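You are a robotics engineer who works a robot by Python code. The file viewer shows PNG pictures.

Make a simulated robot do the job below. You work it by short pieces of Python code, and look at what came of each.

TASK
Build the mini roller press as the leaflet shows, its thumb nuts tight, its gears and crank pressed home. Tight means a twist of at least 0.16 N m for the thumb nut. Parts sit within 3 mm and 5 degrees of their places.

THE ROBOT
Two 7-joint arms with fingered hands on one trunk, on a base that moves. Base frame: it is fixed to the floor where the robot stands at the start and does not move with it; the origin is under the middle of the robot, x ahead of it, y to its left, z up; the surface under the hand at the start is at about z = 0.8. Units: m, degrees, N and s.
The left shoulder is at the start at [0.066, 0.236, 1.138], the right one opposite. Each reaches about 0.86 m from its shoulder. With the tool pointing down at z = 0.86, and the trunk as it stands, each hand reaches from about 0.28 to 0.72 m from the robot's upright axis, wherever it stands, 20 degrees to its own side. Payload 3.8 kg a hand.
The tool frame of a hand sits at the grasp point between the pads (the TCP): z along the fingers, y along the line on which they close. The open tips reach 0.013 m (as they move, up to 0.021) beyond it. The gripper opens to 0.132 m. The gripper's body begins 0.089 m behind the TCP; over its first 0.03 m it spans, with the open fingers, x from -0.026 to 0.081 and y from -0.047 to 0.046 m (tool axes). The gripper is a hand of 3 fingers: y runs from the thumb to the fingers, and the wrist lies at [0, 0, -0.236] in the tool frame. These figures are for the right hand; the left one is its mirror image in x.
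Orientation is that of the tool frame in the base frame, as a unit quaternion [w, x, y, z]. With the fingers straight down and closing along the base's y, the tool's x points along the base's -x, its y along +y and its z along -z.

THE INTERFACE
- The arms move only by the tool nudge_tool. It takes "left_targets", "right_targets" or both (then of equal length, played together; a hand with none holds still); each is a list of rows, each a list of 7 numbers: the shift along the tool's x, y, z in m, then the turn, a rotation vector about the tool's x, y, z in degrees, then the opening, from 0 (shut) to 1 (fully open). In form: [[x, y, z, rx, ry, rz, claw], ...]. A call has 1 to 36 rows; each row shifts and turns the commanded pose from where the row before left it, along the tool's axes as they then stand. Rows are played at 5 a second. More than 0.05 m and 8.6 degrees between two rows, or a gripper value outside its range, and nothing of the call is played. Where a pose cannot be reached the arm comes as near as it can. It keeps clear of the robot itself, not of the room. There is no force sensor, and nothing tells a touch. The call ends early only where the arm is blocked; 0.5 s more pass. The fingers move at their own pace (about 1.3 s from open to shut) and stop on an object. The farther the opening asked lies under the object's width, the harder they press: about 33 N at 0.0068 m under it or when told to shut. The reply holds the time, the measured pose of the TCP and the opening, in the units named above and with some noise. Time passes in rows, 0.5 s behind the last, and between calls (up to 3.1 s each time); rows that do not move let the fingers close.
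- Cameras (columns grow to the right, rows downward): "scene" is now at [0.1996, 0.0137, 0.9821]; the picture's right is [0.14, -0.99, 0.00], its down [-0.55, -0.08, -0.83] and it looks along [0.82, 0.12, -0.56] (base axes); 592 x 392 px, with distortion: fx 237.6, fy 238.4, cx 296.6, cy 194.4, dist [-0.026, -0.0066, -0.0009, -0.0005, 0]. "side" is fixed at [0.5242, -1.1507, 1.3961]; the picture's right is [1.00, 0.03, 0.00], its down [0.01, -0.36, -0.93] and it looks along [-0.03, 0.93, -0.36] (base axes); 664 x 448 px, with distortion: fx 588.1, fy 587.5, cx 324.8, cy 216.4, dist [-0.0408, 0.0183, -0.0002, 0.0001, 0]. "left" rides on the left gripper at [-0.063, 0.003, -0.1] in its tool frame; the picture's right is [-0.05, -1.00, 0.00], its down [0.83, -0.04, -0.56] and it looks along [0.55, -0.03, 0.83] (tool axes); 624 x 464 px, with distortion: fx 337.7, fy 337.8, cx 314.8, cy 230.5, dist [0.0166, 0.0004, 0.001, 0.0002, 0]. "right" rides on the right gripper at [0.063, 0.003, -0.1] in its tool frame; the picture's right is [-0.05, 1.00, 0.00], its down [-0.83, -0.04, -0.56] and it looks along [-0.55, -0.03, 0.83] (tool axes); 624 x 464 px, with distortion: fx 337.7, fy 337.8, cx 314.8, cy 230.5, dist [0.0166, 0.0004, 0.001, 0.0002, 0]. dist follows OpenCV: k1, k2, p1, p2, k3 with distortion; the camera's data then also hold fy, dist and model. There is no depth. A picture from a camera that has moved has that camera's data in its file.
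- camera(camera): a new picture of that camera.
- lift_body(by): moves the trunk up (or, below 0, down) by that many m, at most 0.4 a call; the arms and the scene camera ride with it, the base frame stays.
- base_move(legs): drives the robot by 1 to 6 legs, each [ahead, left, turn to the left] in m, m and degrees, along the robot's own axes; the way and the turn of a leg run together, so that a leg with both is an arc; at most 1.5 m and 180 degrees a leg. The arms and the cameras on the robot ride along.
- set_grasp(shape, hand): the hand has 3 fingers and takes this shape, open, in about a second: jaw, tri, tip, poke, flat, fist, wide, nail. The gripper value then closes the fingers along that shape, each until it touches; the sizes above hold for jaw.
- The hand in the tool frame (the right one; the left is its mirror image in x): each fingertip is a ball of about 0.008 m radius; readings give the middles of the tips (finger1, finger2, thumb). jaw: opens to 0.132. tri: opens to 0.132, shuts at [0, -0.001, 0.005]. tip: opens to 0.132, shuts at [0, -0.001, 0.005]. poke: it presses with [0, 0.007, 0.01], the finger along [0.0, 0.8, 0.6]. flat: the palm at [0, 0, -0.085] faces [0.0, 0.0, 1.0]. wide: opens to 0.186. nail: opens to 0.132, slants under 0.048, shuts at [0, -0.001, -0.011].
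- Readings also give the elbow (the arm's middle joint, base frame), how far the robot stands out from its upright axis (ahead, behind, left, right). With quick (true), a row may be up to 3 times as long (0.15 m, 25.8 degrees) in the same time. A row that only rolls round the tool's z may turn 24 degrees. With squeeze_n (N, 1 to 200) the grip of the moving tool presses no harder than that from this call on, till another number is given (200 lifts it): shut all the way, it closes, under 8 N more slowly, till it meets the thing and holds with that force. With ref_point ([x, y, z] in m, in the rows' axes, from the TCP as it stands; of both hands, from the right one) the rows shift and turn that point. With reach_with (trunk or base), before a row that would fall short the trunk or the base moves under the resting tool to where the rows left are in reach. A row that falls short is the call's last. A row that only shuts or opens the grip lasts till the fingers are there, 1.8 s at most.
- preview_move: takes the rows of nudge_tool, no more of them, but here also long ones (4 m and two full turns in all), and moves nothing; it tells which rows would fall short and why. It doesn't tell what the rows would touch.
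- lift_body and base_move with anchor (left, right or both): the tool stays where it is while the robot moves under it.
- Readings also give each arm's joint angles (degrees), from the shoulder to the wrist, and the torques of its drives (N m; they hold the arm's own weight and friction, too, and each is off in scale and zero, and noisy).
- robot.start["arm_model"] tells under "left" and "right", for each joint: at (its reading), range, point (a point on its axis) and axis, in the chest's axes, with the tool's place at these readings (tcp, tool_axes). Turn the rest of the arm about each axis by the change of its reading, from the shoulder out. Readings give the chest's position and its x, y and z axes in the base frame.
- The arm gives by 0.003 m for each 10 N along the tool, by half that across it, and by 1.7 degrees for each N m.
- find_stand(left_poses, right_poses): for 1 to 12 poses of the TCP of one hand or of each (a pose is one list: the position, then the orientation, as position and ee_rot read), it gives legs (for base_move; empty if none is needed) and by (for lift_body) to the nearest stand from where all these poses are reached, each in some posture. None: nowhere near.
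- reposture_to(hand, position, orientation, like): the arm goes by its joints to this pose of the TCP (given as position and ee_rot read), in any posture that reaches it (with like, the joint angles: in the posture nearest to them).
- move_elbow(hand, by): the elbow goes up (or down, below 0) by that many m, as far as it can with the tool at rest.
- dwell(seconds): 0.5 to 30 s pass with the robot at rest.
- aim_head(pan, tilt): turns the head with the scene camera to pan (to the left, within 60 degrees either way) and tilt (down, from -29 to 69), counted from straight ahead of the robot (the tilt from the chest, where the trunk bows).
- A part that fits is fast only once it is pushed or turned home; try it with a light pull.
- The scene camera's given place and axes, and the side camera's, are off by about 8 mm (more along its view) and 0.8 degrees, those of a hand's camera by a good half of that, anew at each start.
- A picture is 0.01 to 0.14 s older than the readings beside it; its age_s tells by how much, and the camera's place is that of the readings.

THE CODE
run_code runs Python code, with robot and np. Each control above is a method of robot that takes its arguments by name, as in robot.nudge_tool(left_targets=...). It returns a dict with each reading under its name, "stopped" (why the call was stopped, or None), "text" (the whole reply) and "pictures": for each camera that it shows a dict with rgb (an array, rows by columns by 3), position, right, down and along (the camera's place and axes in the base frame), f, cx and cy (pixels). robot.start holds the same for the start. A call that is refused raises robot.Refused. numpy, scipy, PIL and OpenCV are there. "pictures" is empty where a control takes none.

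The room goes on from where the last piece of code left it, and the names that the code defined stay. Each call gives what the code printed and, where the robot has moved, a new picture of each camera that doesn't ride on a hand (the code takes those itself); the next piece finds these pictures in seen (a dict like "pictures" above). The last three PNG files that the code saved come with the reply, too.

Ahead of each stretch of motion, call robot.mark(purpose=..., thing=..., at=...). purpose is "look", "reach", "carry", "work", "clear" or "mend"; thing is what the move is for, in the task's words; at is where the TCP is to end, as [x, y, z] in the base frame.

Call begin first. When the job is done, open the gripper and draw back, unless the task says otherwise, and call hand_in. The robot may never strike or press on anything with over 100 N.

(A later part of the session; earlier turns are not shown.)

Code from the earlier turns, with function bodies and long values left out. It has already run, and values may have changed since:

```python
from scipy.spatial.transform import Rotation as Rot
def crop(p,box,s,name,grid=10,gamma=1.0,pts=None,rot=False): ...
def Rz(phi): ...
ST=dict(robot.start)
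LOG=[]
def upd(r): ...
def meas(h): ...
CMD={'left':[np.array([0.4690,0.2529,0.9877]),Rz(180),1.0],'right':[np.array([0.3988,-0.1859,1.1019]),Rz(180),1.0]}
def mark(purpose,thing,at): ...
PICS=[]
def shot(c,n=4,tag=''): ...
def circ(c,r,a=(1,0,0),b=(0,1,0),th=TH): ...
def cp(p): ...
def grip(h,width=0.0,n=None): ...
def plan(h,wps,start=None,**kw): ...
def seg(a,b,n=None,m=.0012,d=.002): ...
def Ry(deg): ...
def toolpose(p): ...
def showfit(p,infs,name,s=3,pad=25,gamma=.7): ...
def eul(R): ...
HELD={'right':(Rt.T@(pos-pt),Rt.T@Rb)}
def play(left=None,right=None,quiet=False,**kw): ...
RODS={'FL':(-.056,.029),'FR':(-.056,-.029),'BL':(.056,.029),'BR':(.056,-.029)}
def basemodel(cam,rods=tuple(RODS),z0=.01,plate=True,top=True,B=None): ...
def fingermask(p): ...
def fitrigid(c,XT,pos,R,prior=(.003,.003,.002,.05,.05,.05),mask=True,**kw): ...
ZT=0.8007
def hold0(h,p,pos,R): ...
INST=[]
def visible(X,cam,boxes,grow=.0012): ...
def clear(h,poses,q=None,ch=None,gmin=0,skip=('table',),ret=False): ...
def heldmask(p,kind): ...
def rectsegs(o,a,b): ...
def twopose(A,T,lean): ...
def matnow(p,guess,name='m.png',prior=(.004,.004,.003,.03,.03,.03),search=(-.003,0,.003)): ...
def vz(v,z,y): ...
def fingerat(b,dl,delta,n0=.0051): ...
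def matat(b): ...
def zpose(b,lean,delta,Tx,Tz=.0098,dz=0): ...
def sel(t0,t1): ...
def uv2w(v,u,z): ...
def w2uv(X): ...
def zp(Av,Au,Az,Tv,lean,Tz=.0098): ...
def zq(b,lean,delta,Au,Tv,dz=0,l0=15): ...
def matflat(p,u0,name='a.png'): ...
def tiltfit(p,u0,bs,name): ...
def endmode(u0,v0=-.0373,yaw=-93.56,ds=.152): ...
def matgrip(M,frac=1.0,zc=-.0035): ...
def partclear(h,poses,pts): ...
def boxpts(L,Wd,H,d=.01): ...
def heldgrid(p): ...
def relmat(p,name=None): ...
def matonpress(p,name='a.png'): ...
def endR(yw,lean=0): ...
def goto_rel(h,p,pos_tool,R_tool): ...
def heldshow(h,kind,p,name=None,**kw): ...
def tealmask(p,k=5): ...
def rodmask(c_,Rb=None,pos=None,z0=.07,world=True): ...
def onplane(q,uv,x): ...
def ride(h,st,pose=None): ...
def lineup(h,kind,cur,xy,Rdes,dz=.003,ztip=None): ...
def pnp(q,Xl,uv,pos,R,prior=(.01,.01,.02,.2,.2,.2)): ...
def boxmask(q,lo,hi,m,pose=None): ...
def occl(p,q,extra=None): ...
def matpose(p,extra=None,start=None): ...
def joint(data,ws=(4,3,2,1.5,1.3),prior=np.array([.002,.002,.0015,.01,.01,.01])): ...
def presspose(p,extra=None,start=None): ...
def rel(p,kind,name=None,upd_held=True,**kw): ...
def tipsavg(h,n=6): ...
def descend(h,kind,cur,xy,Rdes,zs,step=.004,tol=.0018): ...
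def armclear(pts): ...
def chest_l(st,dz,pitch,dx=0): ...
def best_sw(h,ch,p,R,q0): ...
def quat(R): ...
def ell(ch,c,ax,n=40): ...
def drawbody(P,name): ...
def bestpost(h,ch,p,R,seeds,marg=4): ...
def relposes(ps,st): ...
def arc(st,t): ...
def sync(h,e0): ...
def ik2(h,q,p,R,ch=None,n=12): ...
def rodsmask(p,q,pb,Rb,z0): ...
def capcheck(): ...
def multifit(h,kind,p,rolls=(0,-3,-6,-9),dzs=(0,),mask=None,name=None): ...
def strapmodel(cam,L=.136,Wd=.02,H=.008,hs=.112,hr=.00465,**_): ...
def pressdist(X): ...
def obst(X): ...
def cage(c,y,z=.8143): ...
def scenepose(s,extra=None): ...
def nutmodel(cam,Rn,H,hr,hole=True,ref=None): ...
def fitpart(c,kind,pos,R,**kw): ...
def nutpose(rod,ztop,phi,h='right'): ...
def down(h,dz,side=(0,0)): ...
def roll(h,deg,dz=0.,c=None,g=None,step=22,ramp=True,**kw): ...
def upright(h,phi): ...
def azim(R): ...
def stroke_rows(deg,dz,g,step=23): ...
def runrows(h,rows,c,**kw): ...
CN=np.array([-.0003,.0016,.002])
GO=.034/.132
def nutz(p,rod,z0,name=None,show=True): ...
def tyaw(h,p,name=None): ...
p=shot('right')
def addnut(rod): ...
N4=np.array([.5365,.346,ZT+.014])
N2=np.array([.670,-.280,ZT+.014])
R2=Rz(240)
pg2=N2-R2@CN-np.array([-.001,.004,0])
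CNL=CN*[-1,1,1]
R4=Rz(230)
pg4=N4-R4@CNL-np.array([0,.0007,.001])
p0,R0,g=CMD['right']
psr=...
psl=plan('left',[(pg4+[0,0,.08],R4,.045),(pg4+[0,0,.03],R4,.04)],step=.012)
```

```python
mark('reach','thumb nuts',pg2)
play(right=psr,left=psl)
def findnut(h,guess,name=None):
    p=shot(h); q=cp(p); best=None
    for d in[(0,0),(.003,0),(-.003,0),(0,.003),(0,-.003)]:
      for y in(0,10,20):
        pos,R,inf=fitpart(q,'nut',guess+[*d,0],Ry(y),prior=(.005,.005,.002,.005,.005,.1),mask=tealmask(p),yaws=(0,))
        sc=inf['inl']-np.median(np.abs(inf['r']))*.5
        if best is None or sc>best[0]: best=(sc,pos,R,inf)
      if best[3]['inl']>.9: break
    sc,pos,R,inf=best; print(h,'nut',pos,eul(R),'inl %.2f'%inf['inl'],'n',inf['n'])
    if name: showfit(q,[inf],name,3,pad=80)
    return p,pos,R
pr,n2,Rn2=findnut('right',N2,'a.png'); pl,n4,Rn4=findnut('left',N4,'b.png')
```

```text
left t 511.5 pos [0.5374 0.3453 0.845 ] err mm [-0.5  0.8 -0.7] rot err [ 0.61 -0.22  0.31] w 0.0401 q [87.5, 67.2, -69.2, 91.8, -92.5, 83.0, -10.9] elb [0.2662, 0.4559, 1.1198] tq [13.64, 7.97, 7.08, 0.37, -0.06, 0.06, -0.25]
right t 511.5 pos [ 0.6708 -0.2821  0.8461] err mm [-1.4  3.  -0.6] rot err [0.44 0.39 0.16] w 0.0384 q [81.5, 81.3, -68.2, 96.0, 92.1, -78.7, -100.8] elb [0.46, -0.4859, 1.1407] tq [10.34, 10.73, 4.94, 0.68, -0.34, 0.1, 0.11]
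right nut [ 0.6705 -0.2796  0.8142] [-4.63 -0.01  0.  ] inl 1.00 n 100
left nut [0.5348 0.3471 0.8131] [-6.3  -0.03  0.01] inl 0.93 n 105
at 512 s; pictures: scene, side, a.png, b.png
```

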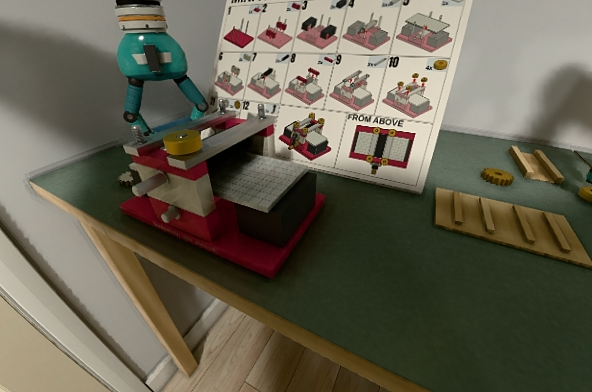

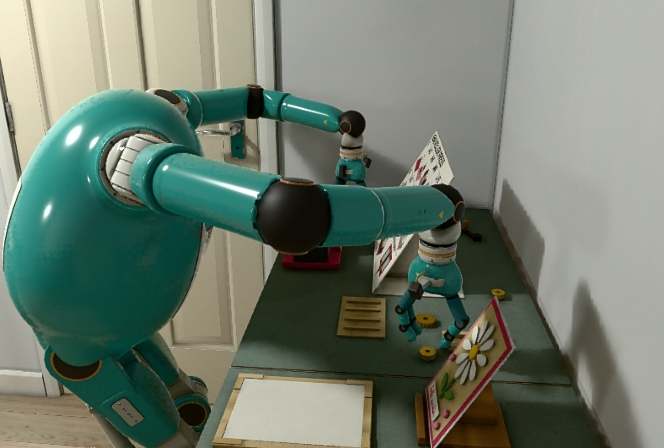

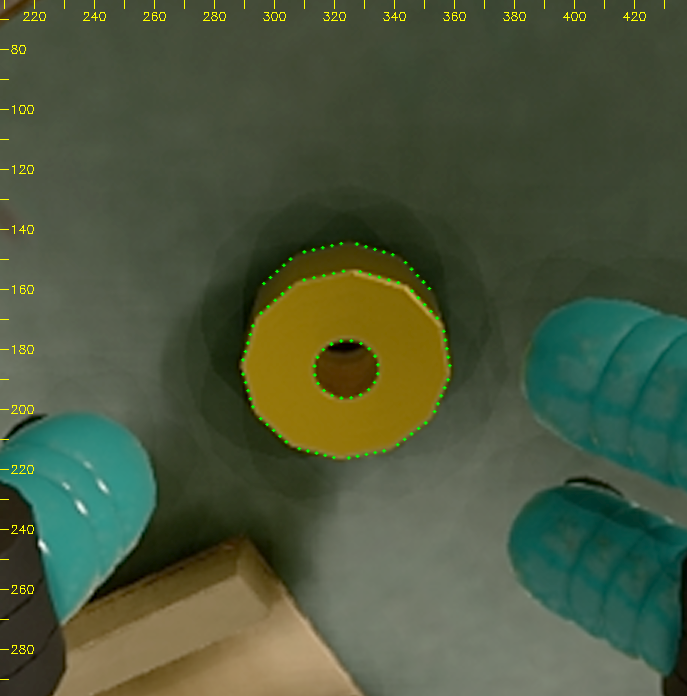

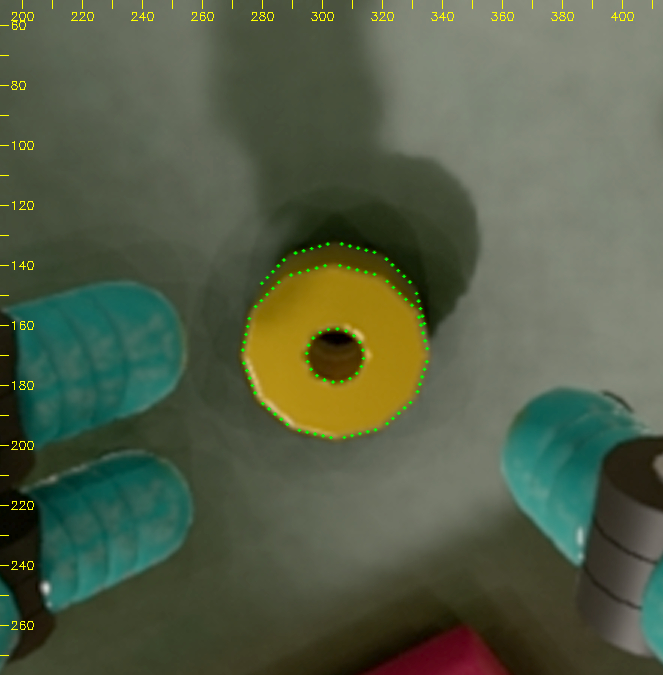

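```python
CNG=np.array([0,.0017,.002])
n4[2]=.8138
a=goto_rel('right',pr,n2-R2@CNG,R2); b=goto_rel('left',pl,n4-R4@CNG,R4)
psr=plan('right',[(a[0],a[1],.034)],step=.012); psl=plan('left',[(b[0],b[1],.034)],step=.012)
play(right=psr,left=psl)
for h,n,Rn in(('right',n2,Rn2),('left',n4,Rn4)):
    p=shot(h); hold0(h,p,n,Rn); heldshow(h,'nut',p,'a.png' if h=='right' else 'b.png',mask=tealmask(p))
```

```text
left t 513.0 pos [0.5377 0.3455 0.8161] err mm [-0.2  0.6 -0.1] rot err [ 0.52 -0.23  0.43] w 0.0333 q [84.9, 65.7, -70.0, 89.9, -93.8, 80.2, -11.9] elb [0.2675, 0.4551, 1.1032] tq [13.51, 8.06, 6.94, 0.53, -0.09, 0.01, -0.23]
right t 513.0 pos [ 0.6711 -0.2803  0.8157] err mm [-0.7  4.  -0.6] rot err [0.44 0.16 0.23] w 0.0332 q [78.7, 79.5, -69.1, 95.8, 88.9, -75.2, -99.8] elb [0.4621, -0.4839, 1.126] tq [10.87, 10.63, 4.92, 0.84, -0.3, 0.05, 0.07]
held [0.26 1.15 0.7 ] world [-4.99 -0.01  0.14] inl 1.00 tips in part [[-26.8, -0.5, -4.0], [-16.1, 21.5, -4.5], [24.8, -10.6, -3.6]]
held [0.37 1.26 2.38] world [-6.06 -0.17  0.8 ] inl 0.96 tips in part [[-13.7, 24.4, -3.6], [-26.6, 3.7, -2.5], [23.4, -14.8, -2.2]]
at 513 s; pictures: scene, side, a.png, b.png
```

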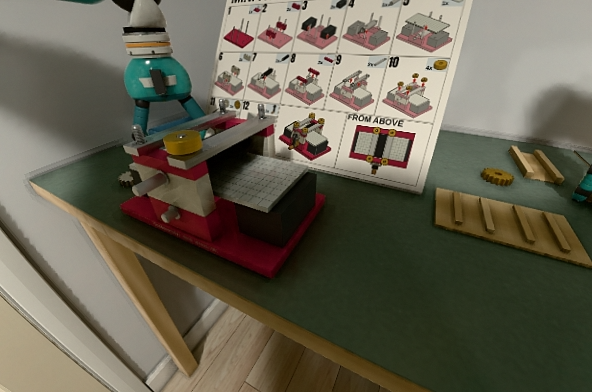

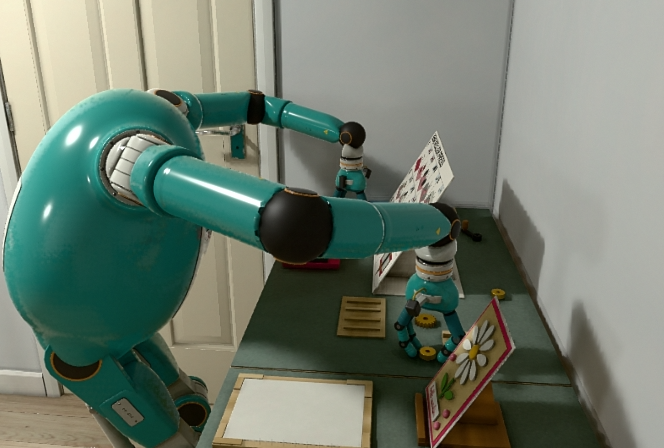

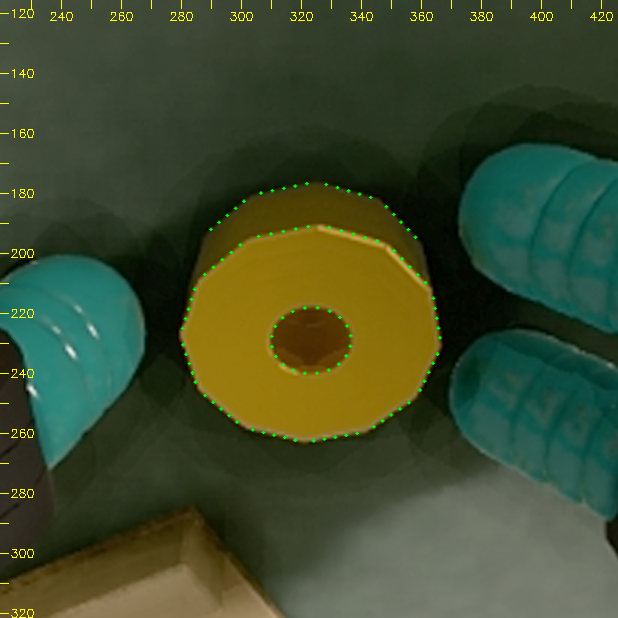

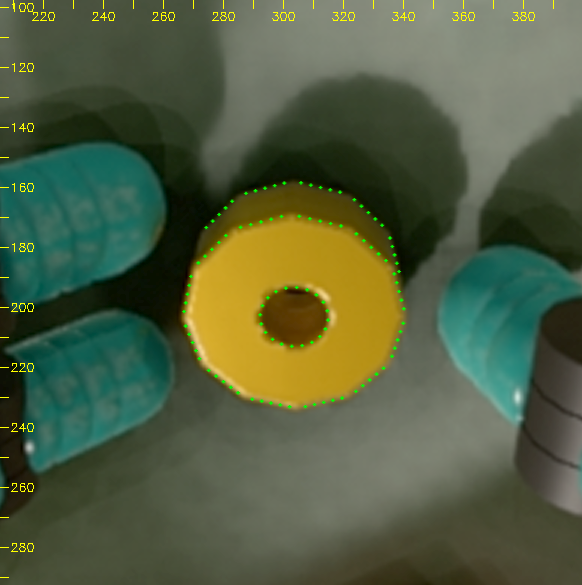

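```python
play(right=[(*CMD['right'][:2],0.)],left=[(*CMD['left'][:2],0.)],squeeze_n=12,quiet=True); print(ST['right_width'],ST['left_width'])
pa,Ra=nutpose('BR',.1052+.014+.010,350)
mark('carry','thumb nuts',nutpose('BR',.109,350)[0])
play(**{h:[(CMD[h][0]+[0,0,z],CMD[h][1],0.) for z in(.002,.006,.014,.026)] for h in('left','right')})
for h in('right','left'):
    p=shot(h); heldshow(h,'nut',p,'a.png' if h=='right' else 'b.png',mask=tealmask(p))
for phi in(345,350,355):
    pa,Ra=nutpose('BR',.1052+.014+.010,phi); p0,R0,g=CMD['right']
    ps=plan('right',[((.62,-.22,.93),Rz(262)),((.51,0,.965),Rz(320)),(pa+[0.0,-.06,.012],Ra),(pa,Ra)],step=.04); clear('right',ps)
```

```text
0.0187 0.0173
left t 515.3 pos [0.5374 0.3454 0.8427] err mm [-0.5  0.5  0.5] rot err [ 0.41 -0.27  0.43] w 0.018 q [86.9, 67.0, -68.8, 91.1, -92.2, 82.8, -11.6] elb [0.2622, 0.4568, 1.1175] tq [14.35, 8.67, 7.44, 0.73, 0.03, 0.2, -0.2]
right t 515.3 pos [ 0.6715 -0.2792  0.8399] err mm [-0.3  5.1 -2.4] rot err [0.44 0.16 0.23] w 0.0185 q [80.4, 81.0, -67.7, 96.9, 90.5, -78.0, -99.7] elb [0.4602, -0.487, 1.1338] tq [11.19, 11.01, 5.47, 0.72, -0.19, -0.04, 0.05]
held [0.43 2.7  0.85] world [-6.15 -1.72  0.19] inl 0.80 tips in part [[-19.2, -3.9, -3.6], [-8.4, 17.2, -3.0], [17.9, -7.8, -4.1]]
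held [0.94 2.23 2.58] world [-6.66 -1.3   1.31] inl 0.90 tips in part [[-5.6, 18.8, -2.8], [-20.4, -0.2, -1.7], [15.9, -9.9, -0.5]]
right n 17 ikerr 0.0002 q end [ 111.   22.  -69.   81.   91.  -95. -157.] elbow [ 0.518 -0.148  1.154] {'hand-rods': (10, 15), 'hand-press': (27, 16)}
right n 18 ikerr 0.0002 q end [ 111.   22.  -69.   81.   91.  -96. -162.] elbow [ 0.518 -0.148  1.154] {'hand-rods': (10, 16), 'hand-press': (27, 17)}
right n 19 ikerr 0.0002 q end [ 111.   22.  -69.   81.   91.  -96. -166.] elbow [ 0.518 -0.148  1.153] {'hand-rods': (10, 17), 'hand-press': (27, 18)}
at 515 s; pictures: scene, side, a.png, b.png
```

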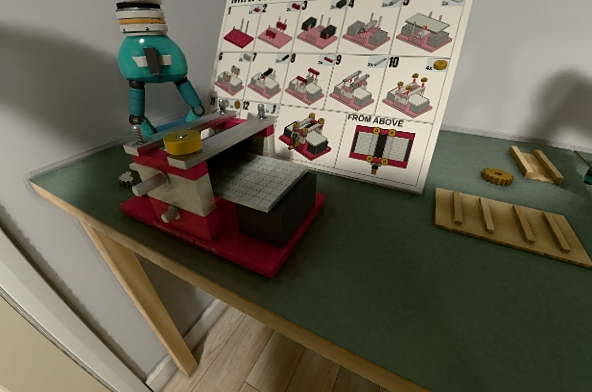

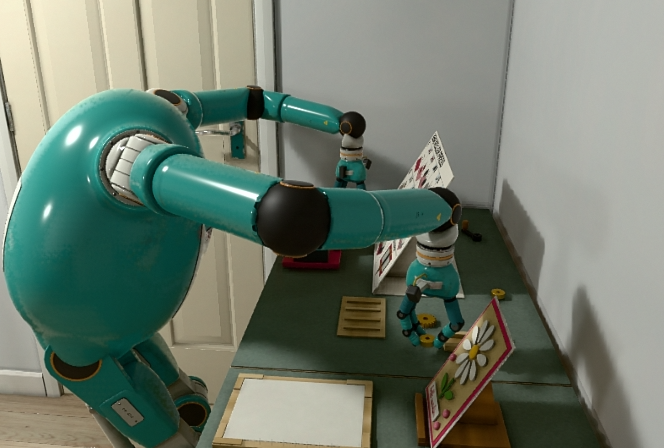

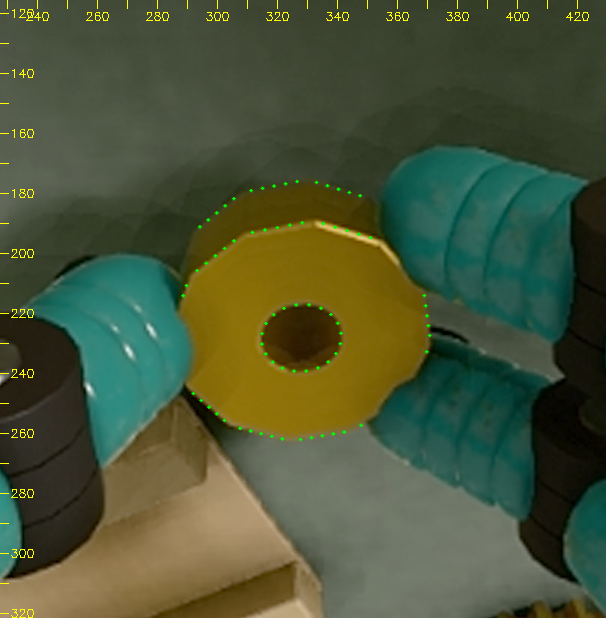

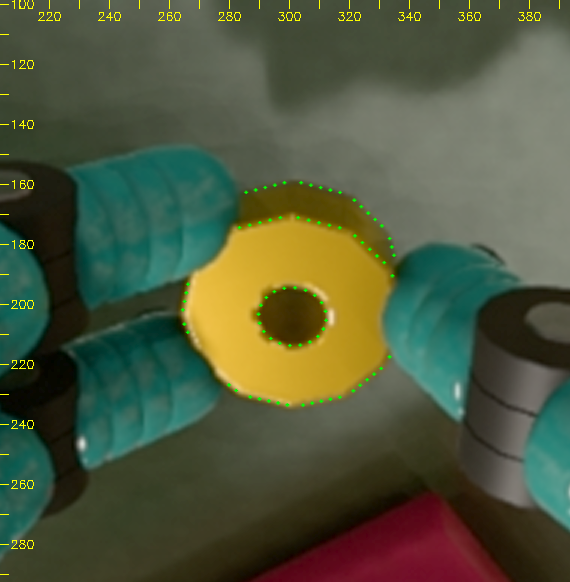

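```python
err=np.array([-.0015,.003,.0018])
pa,Ra=nutpose('BR',.1052+.014+.009,353); pa=pa-err; Ra=Rot.from_rotvec(np.radians([-.35,-.1,0])).as_matrix()@Ra
ps=plan('right',[((.62,-.22,.93),Rz(262)),((.51,0,.965),Rz(320)),(pa+[0.0,-.06,.014],Ra),(pa,Ra)],step=.04); clear('right',ps)
play(right=ps); p=shot('right'); cur=rel(p,'nut','a.png')
```

```text
right n 18 ikerr 0.0002 q end [ 111.   22.  -69.   82.   91.  -96. -165.] elbow [ 0.519 -0.15   1.152] {'hand-rods': (7, 17), 'hand-press': (24, 17)}
right t 519.4 pos [0.5012 0.151  0.9435] err mm [-4.3  4.4  0.1] rot err [0.58 0.09 0.35] w 0.0176 q [110.9, 21.9, -68.7, 81.7, 90.7, -95.3, -164.6] elb [0.5183, -0.148, 1.1499] tq [14.25, 6.55, 5.37, 0.79, -0.35, 0.11, 0.1]
held [-0.14  2.04  1.42] [110.47   0.38  -1.4 ] inl 0.65
base [0.4511 0.1785 0.8171] [-2.42 -0.4   0.01] med 0.22 n 35 | part top [ 54.16 -27.74 126.1 ] bottom [ 54.43 -27.71 112.1 ] [106.3    0.19  -1.11]
at 519 s; pictures: scene, side, a.png
```

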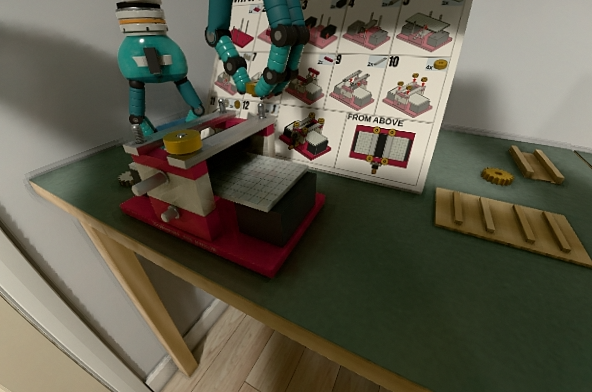

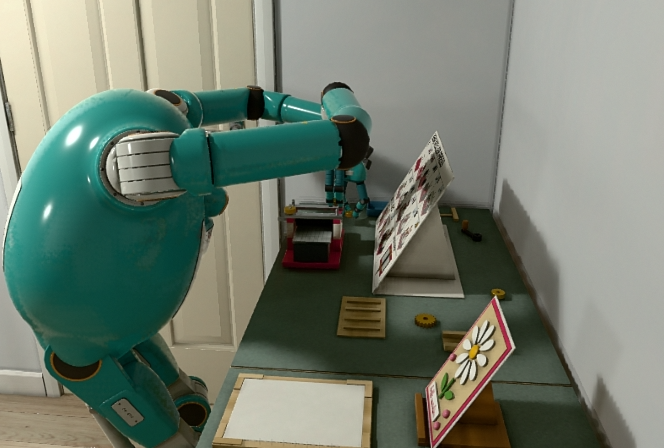

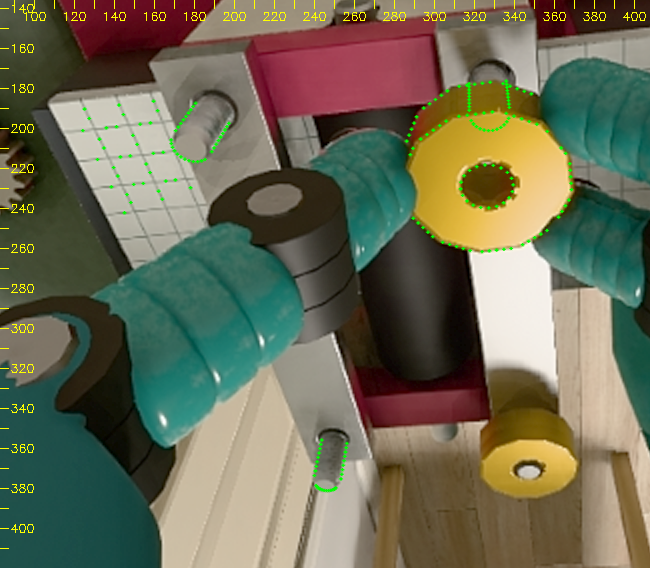

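```python
q=cp(p); pos,Rb=cur[2:]; cam=Rb.T@(q['position']-pos); X,T=basemodel(cam,plate=False); ok=visible(X,cam,INST)
pos2,Rb2,i2=fitrigid(q,(X[ok],T[ok]),pos,Rb,prior=(.001,.001,.001,.004,.004,.004),ws=(3,2,1.3),mask=heldmask(p,'nut'))
pt,Rt=toolpose(p); a=Rb2.T@(pt+Rt@HELD['right'][0]-pos2); print(pos2,eul(Rb2),i2['inl'],i2['n'],a*1000)
crop(p,(140,150,400,290),5,'a.png',pts=i2['uv'])
s=shot('scene'); crop(s,(220,60,300,130),10,'b.png',gamma=.8);
```

```text
[0.4509 0.1786 0.8176] [-2.64 -0.26  0.01] 0.6833333333333333 60 [ 54.1052 -27.5982 125.8226]
at 519 s; pictures: a.png, b.png
```

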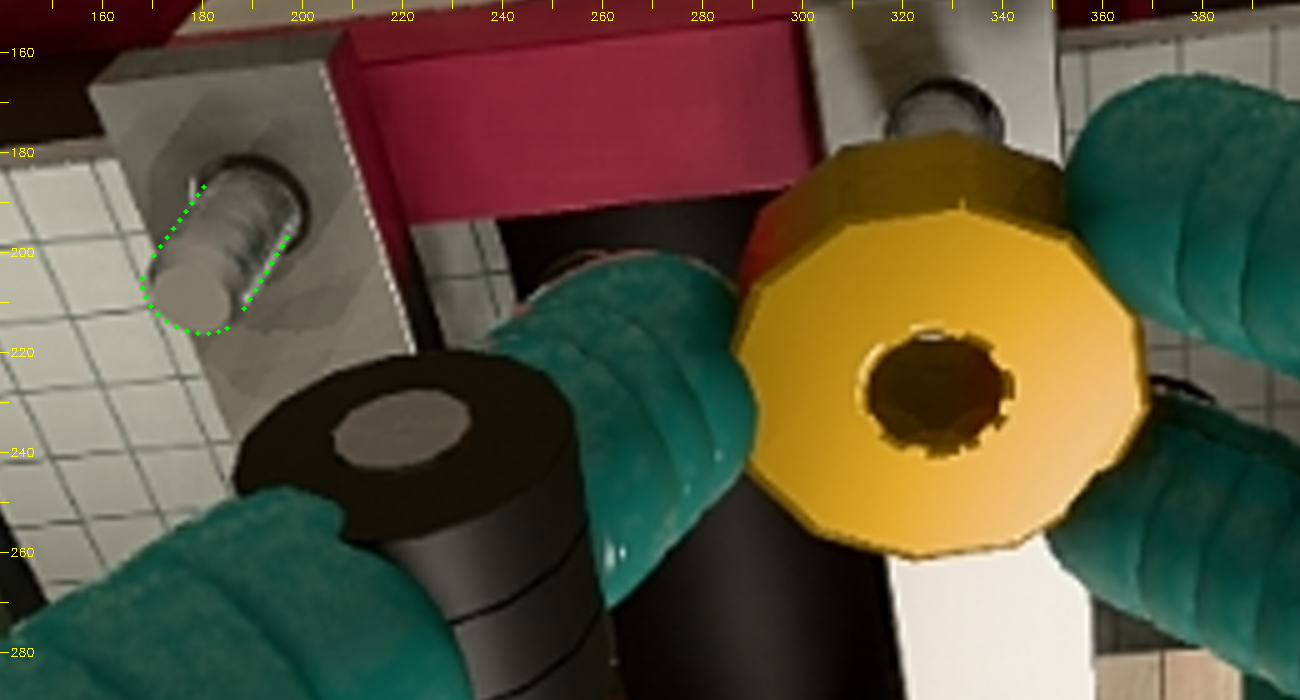

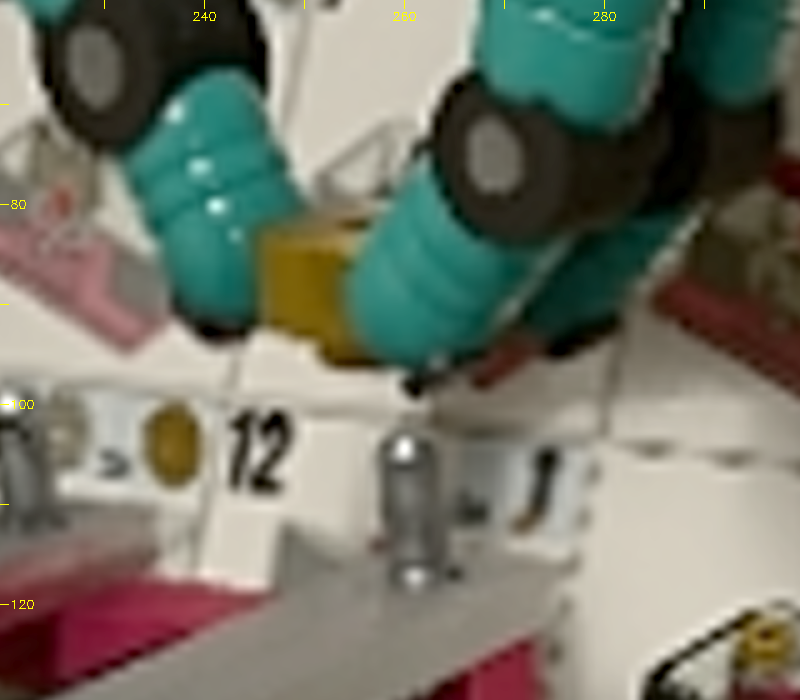

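```python
def nutmove(h,cur,xy,ztop,gain=1.,plumb=True):
    a,Ra,pos,Rb=cur; p0,R0,g=CMD[h]; c=HELD[h][0]; b=a-Ra[:,2]*.007
    R=upright(h,azim(meas(h)[1])) if plumb else R0
    d=np.r_[(np.array(xy)-b[:2])*gain,ztop-a[2]]
    return p0+R0@c+Rb@d-R@c,R
xy=np.array(RODS['BR'])
pa,Ra=nutmove('right',cur,xy,.1052+.014+.0015)
play(right=plan('right',[(pa,Ra)],step=.004)); p=shot('right'); cur=rel(p,'nut','a.png')
s=shot('scene'); crop(s,(220,60,300,130),10,'b.png',gamma=.8);
```

```text
right t 520.4 pos [0.5047 0.1487 0.9396] err mm [-2.5  3.5  1.5] rot err [0.13 0.34 0.23] w 0.0176 q [110.5, 21.7, -69.0, 81.1, 90.6, -95.4, -165.1] elb [0.5174, -0.1481, 1.1503] tq [14.33, 5.84, 5.14, 0.71, -0.28, 0.1, 0.05]
held [0.02 2.02 1.14] [113.34   1.07  -1.39] inl 0.66
base [0.45   0.1797 0.8166] [-2.98 -0.07  0.56] med 0.15 n 27 | part top [ 57.26 -28.71 122.73] bottom [ 57.59 -29.09 108.74] [109.57   1.91  -0.76]
at 520 s; pictures: scene, side, a.png, b.png
```

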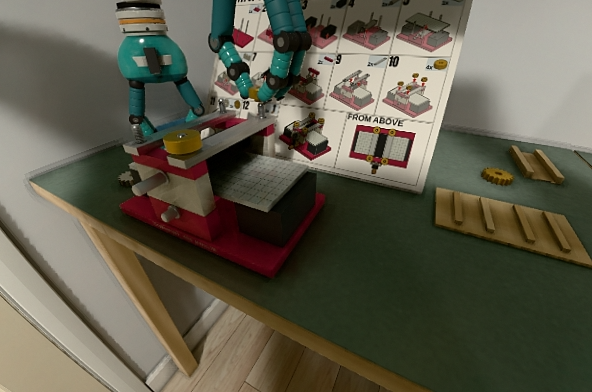

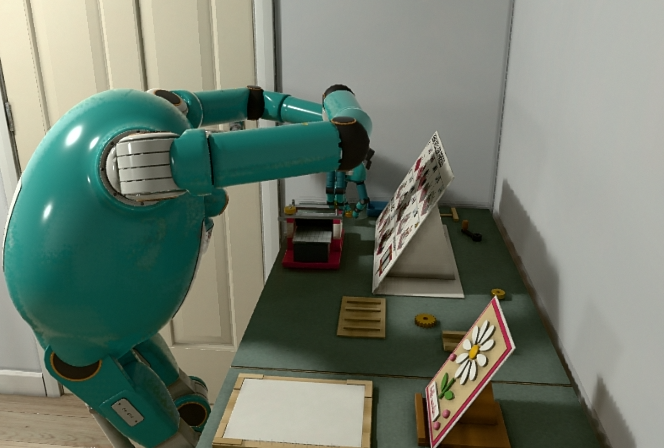

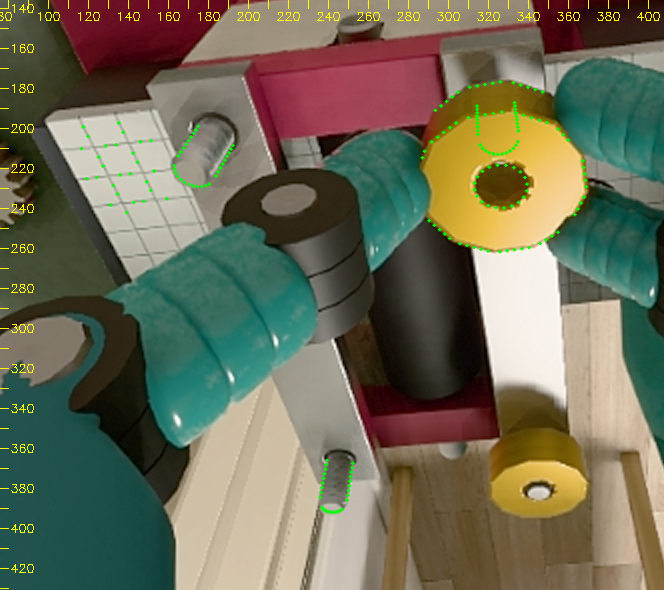

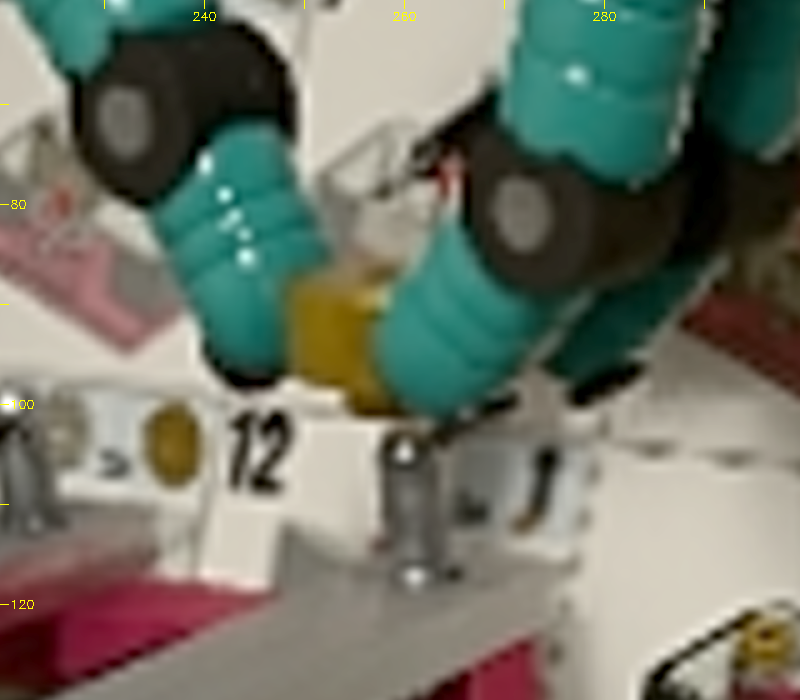

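```python
DONE=['FR']
def refine(p,cur,kind='nut',name=None):
    h=p['cam']; q=cp(p); pos,Rb=cur[2:]; cam=Rb.T@(q['position']-pos)
    S=[basemodel(cam,rods=[k for k in RODS if k not in DONE],plate=False,z0=.0902)]
    for yc in(-.029,.029):
        for s in(-1,1):
            if (cam[1]-yc)*s<.012: S.append(seg((-.068,yc+s*.01,.0902),(.068,yc+s*.01,.0902),d=.004))
            if cam[0]*s<.07: S.append(seg((s*.068,yc-.01,.0902),(s*.068,yc+.01,.0902),d=.003))
    for k in DONE: S.append(circ((*RODS[k],.1052),.003)); S.append(circ((*RODS[k],.1042),.0139))
    X=np.vstack([s[0] for s in S]); T=np.vstack([s[1] for s in S]); m=heldmask(p,kind) if kind else fingermask(p)
    ok=visible(X+[0,0,.0005],cam,INST)
    pos2,Rb2,i2=fitrigid(q,(X[ok],T[ok]),pos,Rb,prior=(.001,.001,.001,.004,.004,.004),ws=(3,2,1.3),mask=m)
    pt,Rt=toolpose(p); a=Rb2.T@(pt+Rt@HELD[h][0]-pos2); Ra=Rb2.T@Rt@HELD[h][1]; print('refined',pos2,eul(Rb2),'inl %.2f n %d'%(i2['inl'],i2['n']),'part top',np.round(a*1000,2))
    if name: showfit(q,[i2],name,3,pad=20)
    return a,Ra,pos2,Rb2
cur2=refine(p,cur,name='a.png'); _=refine(PICS[-4],(0,0,pos2,Rb2)) if PICS[-4]['cam']=='right' else None
```

```text
refined [0.4502 0.1796 0.8179] [-2.94  0.04  0.46] inl 0.86 n 105 part top [ 56.76 -28.83 121.48]
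refined [0.4507 0.1786 0.8175] [-2.74 -0.24  0.  ] inl 0.83 n 105 part top [ 54.51 -27.51 126.17]
at 520 s; pictures: a.png
```

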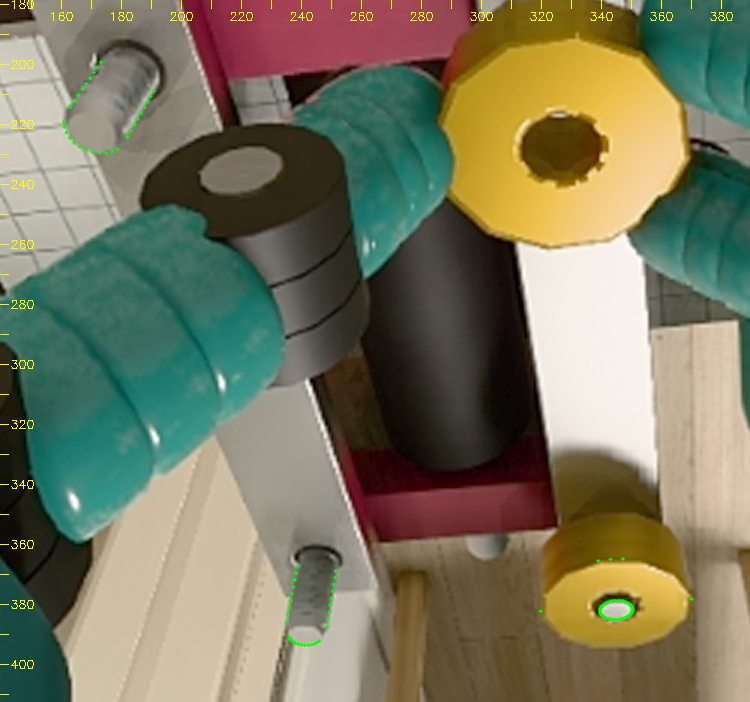

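```python
cur=down('right',.005,(-.0005,-.0001)); p=PICS[-1]; cur=refine(p,cur)
s=shot('scene'); crop(s,(220,60,300,130),10,'b.png',gamma=.8);
```

```text
right t 521.7 pos [0.5045 0.1479 0.9345] err mm [-2.2  2.8  1.4] rot err [0.13 0.34 0.23] w 0.0175 q [110.3, 21.7, -70.1, 81.2, 90.8, -94.3, -165.2] elb [0.517, -0.1477, 1.1499] tq [14.28, 7.74, 4.64, 0.66, -0.52, -0.26, 0.07]
held [0.55 1.98 0.21] [114.13   0.33  -1.23] inl 0.78
base [0.4489 0.1784 0.8174] [-3.25 -0.49  0.24] med 0.14 n 27 | part top [ 57.75 -28.14 117.01] bottom [ 57.87 -28.28 103.01] [110.74   0.71  -0.25]
refined [0.4496 0.1785 0.8178] [-3.09 -0.38  0.18] inl 0.90 n 97 part top [ 56.81 -28.52 116.66]
at 523 s; pictures: scene, side, a.png, b.png
```

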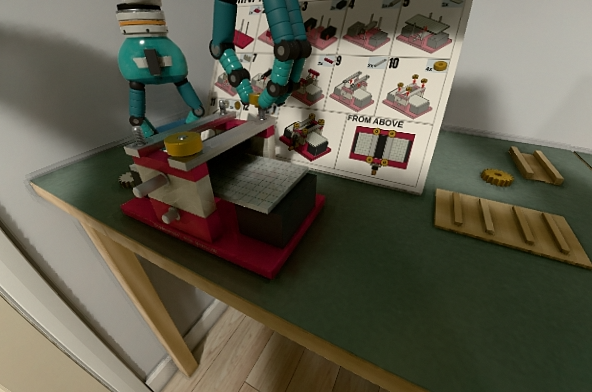

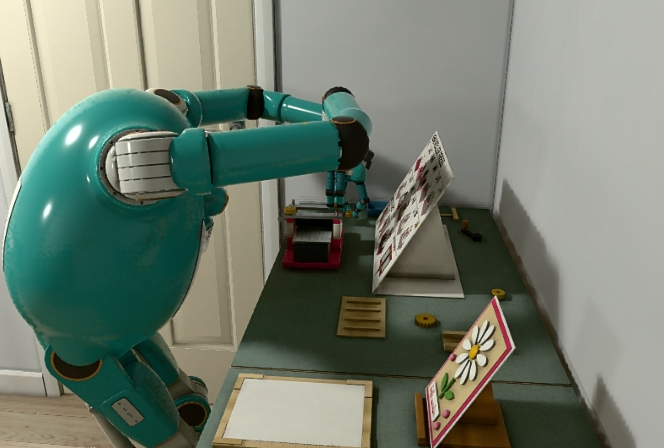

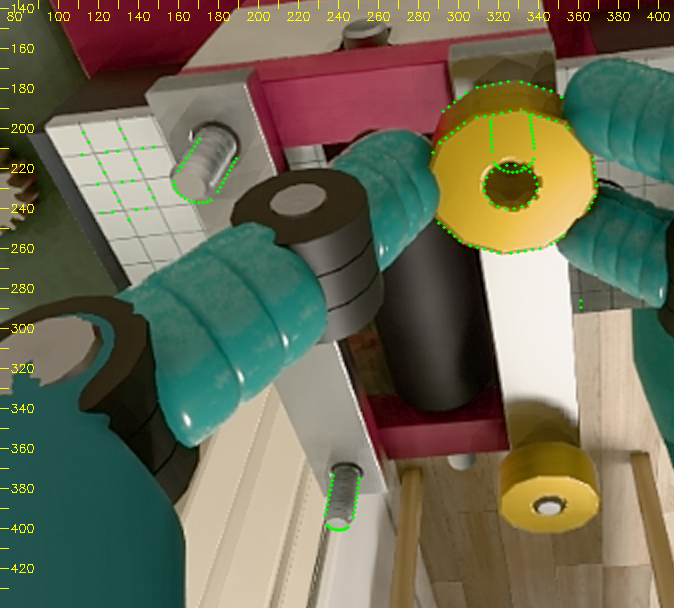

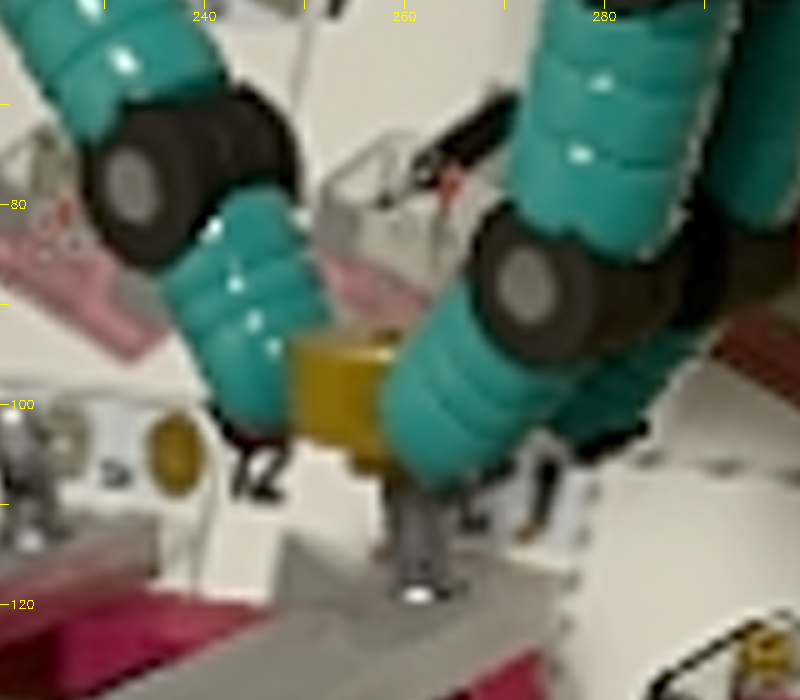

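```python
cur=down('right',.0086,(-.0004,-.0002)); p=PICS[-1]; cur=refine(p,cur)
s=shot('scene'); crop(s,(220,60,300,130),10,'b.png',gamma=.8);
```

```text
right t 527.7 pos [0.5038 0.149  0.9267] err mm [-2.5  4.1  2.2] rot err [0.13 0.34 0.23] w 0.0174 q [109.5, 21.5, -70.5, 81.4, 90.0, -93.6, -165.0] elb [0.5177, -0.1486, 1.1443] tq [13.17, 7.28, 4.28, 0.81, -0.63, -0.24, 0.09]
held [0.18 1.72 0.37] [112.96   1.76  -2.3 ] inl 0.70
base [0.45   0.1786 0.817 ] [-3.1  -0.35  0.5 ] med 0.18 n 23 | part top [ 55.65 -26.98 108.8 ] bottom [ 56.18 -27.42  94.82] [109.45   2.46  -1.46]
refined [0.4499 0.1793 0.8171] [-3.1  -0.32  0.34] inl 0.86 n 90 part top [ 55.67 -27.93 108.64]
at 529 s; pictures: scene, side, a.png, b.png
```

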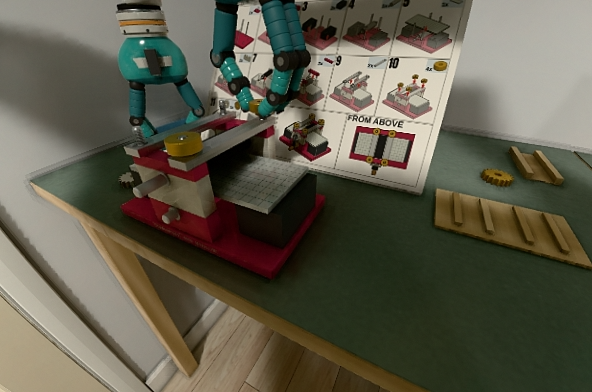

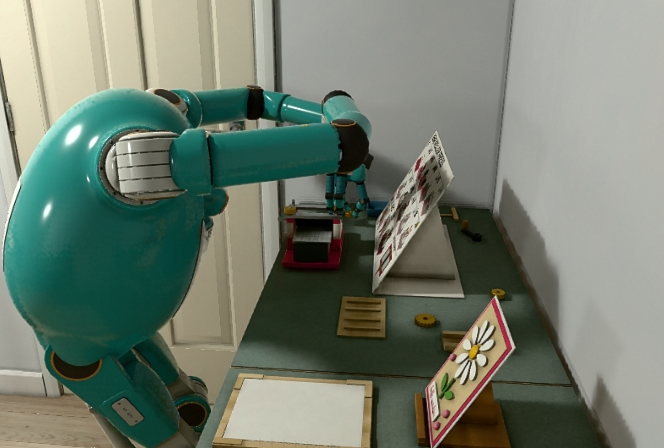

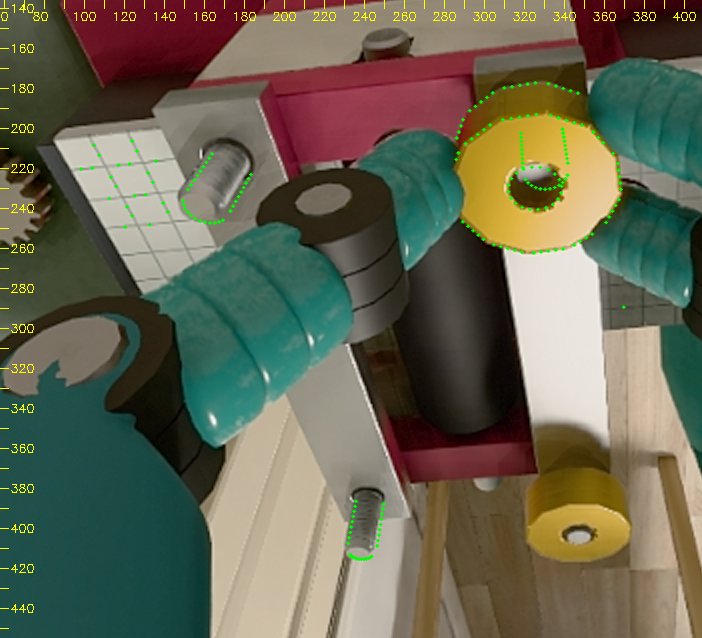

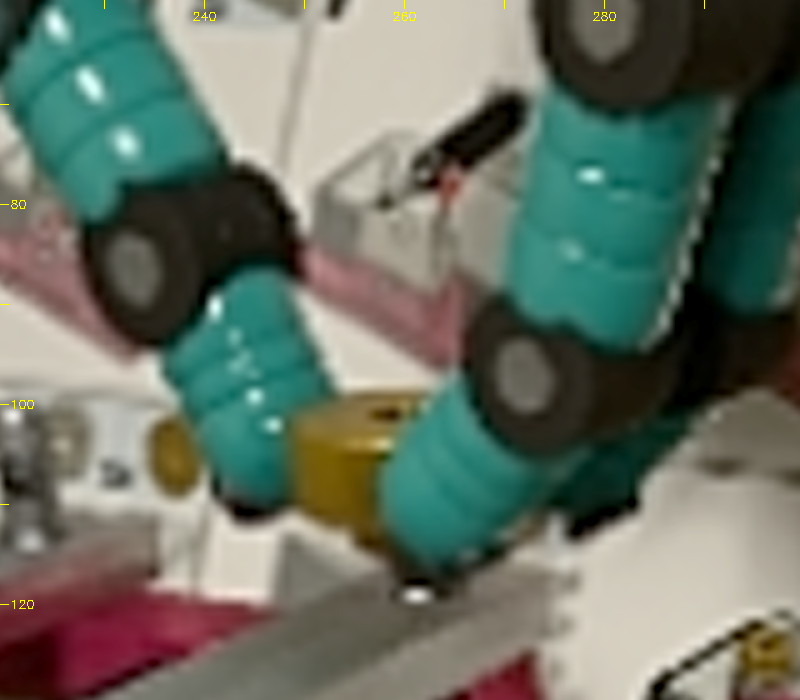

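```python
mark('work','thumb nut',CMD['right'][0]-[0,0,.004])
runrows('right',[[0,0,.0004,0,0,4,0.]]+stroke_rows(328,.0011,0.,step=20),CN)
p=shot('right'); nutz(p,'BR',.108,'a.png'); tyaw('right',p)
s=shot('scene'); crop(s,(220,60,300,130),10,'b.png',gamma=.8);
```

```text
right t 533.3 pos [0.5026 0.1489 0.9244] err mm [-2.9  3.9  1.4] rot err [0.4 0.4 0.2] w 0.0173 q [108.9, 21.4, -70.0, 81.6, 89.6, -93.9, 167.2] elb [0.5169, -0.1473, 1.141] tq [13.27, 5.99, 4.42, -0.23, -0.63, -0.11, 0.09]
nut top [ 55.99 -29.23 107.98] yaw 16.1 in tool [0.65 1.76 0.14] inl 0.64 | press [0.4492 0.1794 0.817 ] [-2.7  -0.04 -0.19] 161
  in tool [-1.77  1.69  3.09] yaw 20.5 inl 0.60 tips [[12.9, 18.6, 5.6], [-11.9, 16.0, 5.0], [-0.2, -17.9, 4.5]] tq7 0.09
at 535 s; pictures: scene, side, a.png, b.png
```

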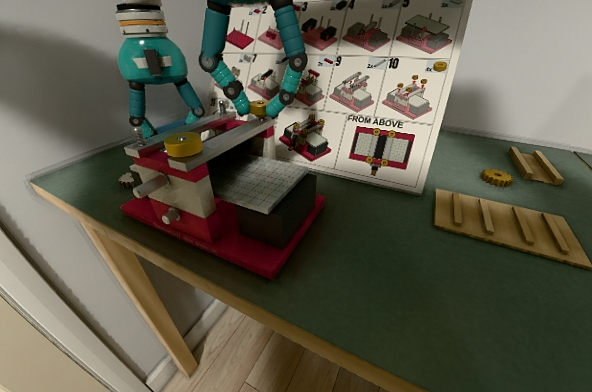

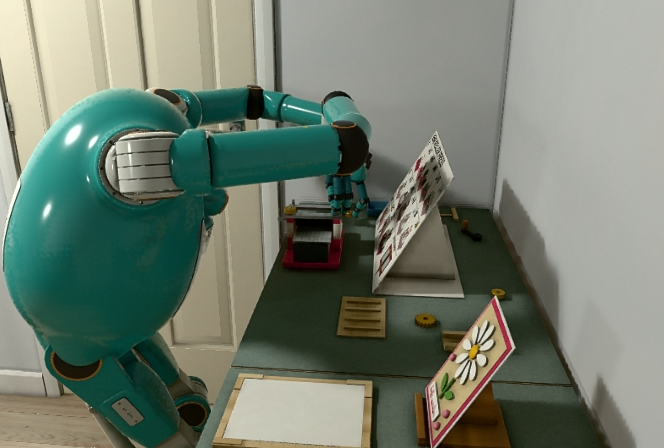

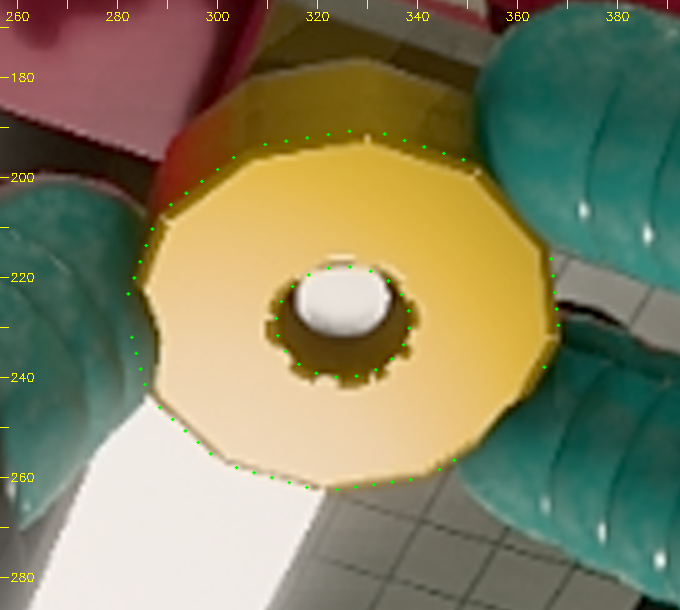

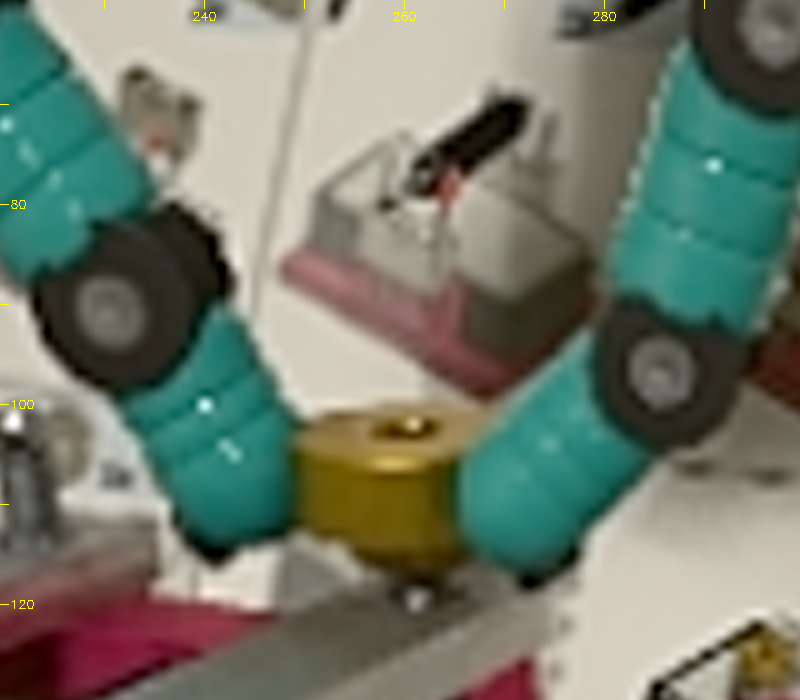

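```python
def cycle(h,up=0.,deg=332,dz=.001,back=None,c=None,first=None,go=None,**kw):
    c=(CN if h=='right' else CNL) if c is None else c; go=go or GO
    rows=(first or [])+[[0,0,0,0,0,0,go]]+stroke_rows(-(back or deg),-up,go)+[[0,0,0,0,0,0,0.]]+stroke_rows(deg,dz,0.,step=23 if deg>200 else 15)
    return runrows(h,rows,c,**kw)
cycle('right',up=.0008,first=[[0,0,-.001,0,0,0,0.]])
p=shot('right'); top,y,ct=nutz(p,'BR',.107,'a.png')
if abs(top[2]-.1068)<.0008:
    cycle('right',up=float(np.clip(.0018-ct[2],-.0005,.001))*.7)
    p=shot('right'); top,y,ct=nutz(p,'BR',.1056,'a.png')
```

```text
right t 547.5 pos [0.5032 0.147  0.9242] err mm [-2.3  2.   0.4] rot err [ 0.2   0.25 -0.02] w 0.0189 q [109.4, 21.5, -70.3, 81.7, 89.8, -93.9, 167.4] elb [0.5162, -0.1471, 1.1432] tq [14.52, 4.77, 4.86, 1.7, 0.21, -0.29, 0.04]
nut top [ 55.98 -29.13 106.78] yaw 18.9 in tool [-0.34  1.07  1.21] inl 0.52 | press [0.4492 0.1789 0.8163] [-2.84 -0.1  -0.05] 162
right t 557.4 pos [0.5042 0.1492 0.9227] err mm [-1.3  4.2 -0.5] rot err [ 0.22  0.14 -0.02] w 0.0173 q [108.9, 21.4, -69.9, 81.8, 89.0, -94.1, 167.7] elb [0.5187, -0.1464, 1.1396] tq [13.64, 5.29, 5.2, 2.19, 0.32, -0.24, 0.13]
nut top [ 56.   -29.18 105.73] yaw 22.4 in tool [-0.34  1.59  0.91] inl 0.58 | press [0.4508 0.1777 0.8168] [-2.78 -0.11 -0.12] 156
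at 558 s; pictures: scene, side, a.png
```

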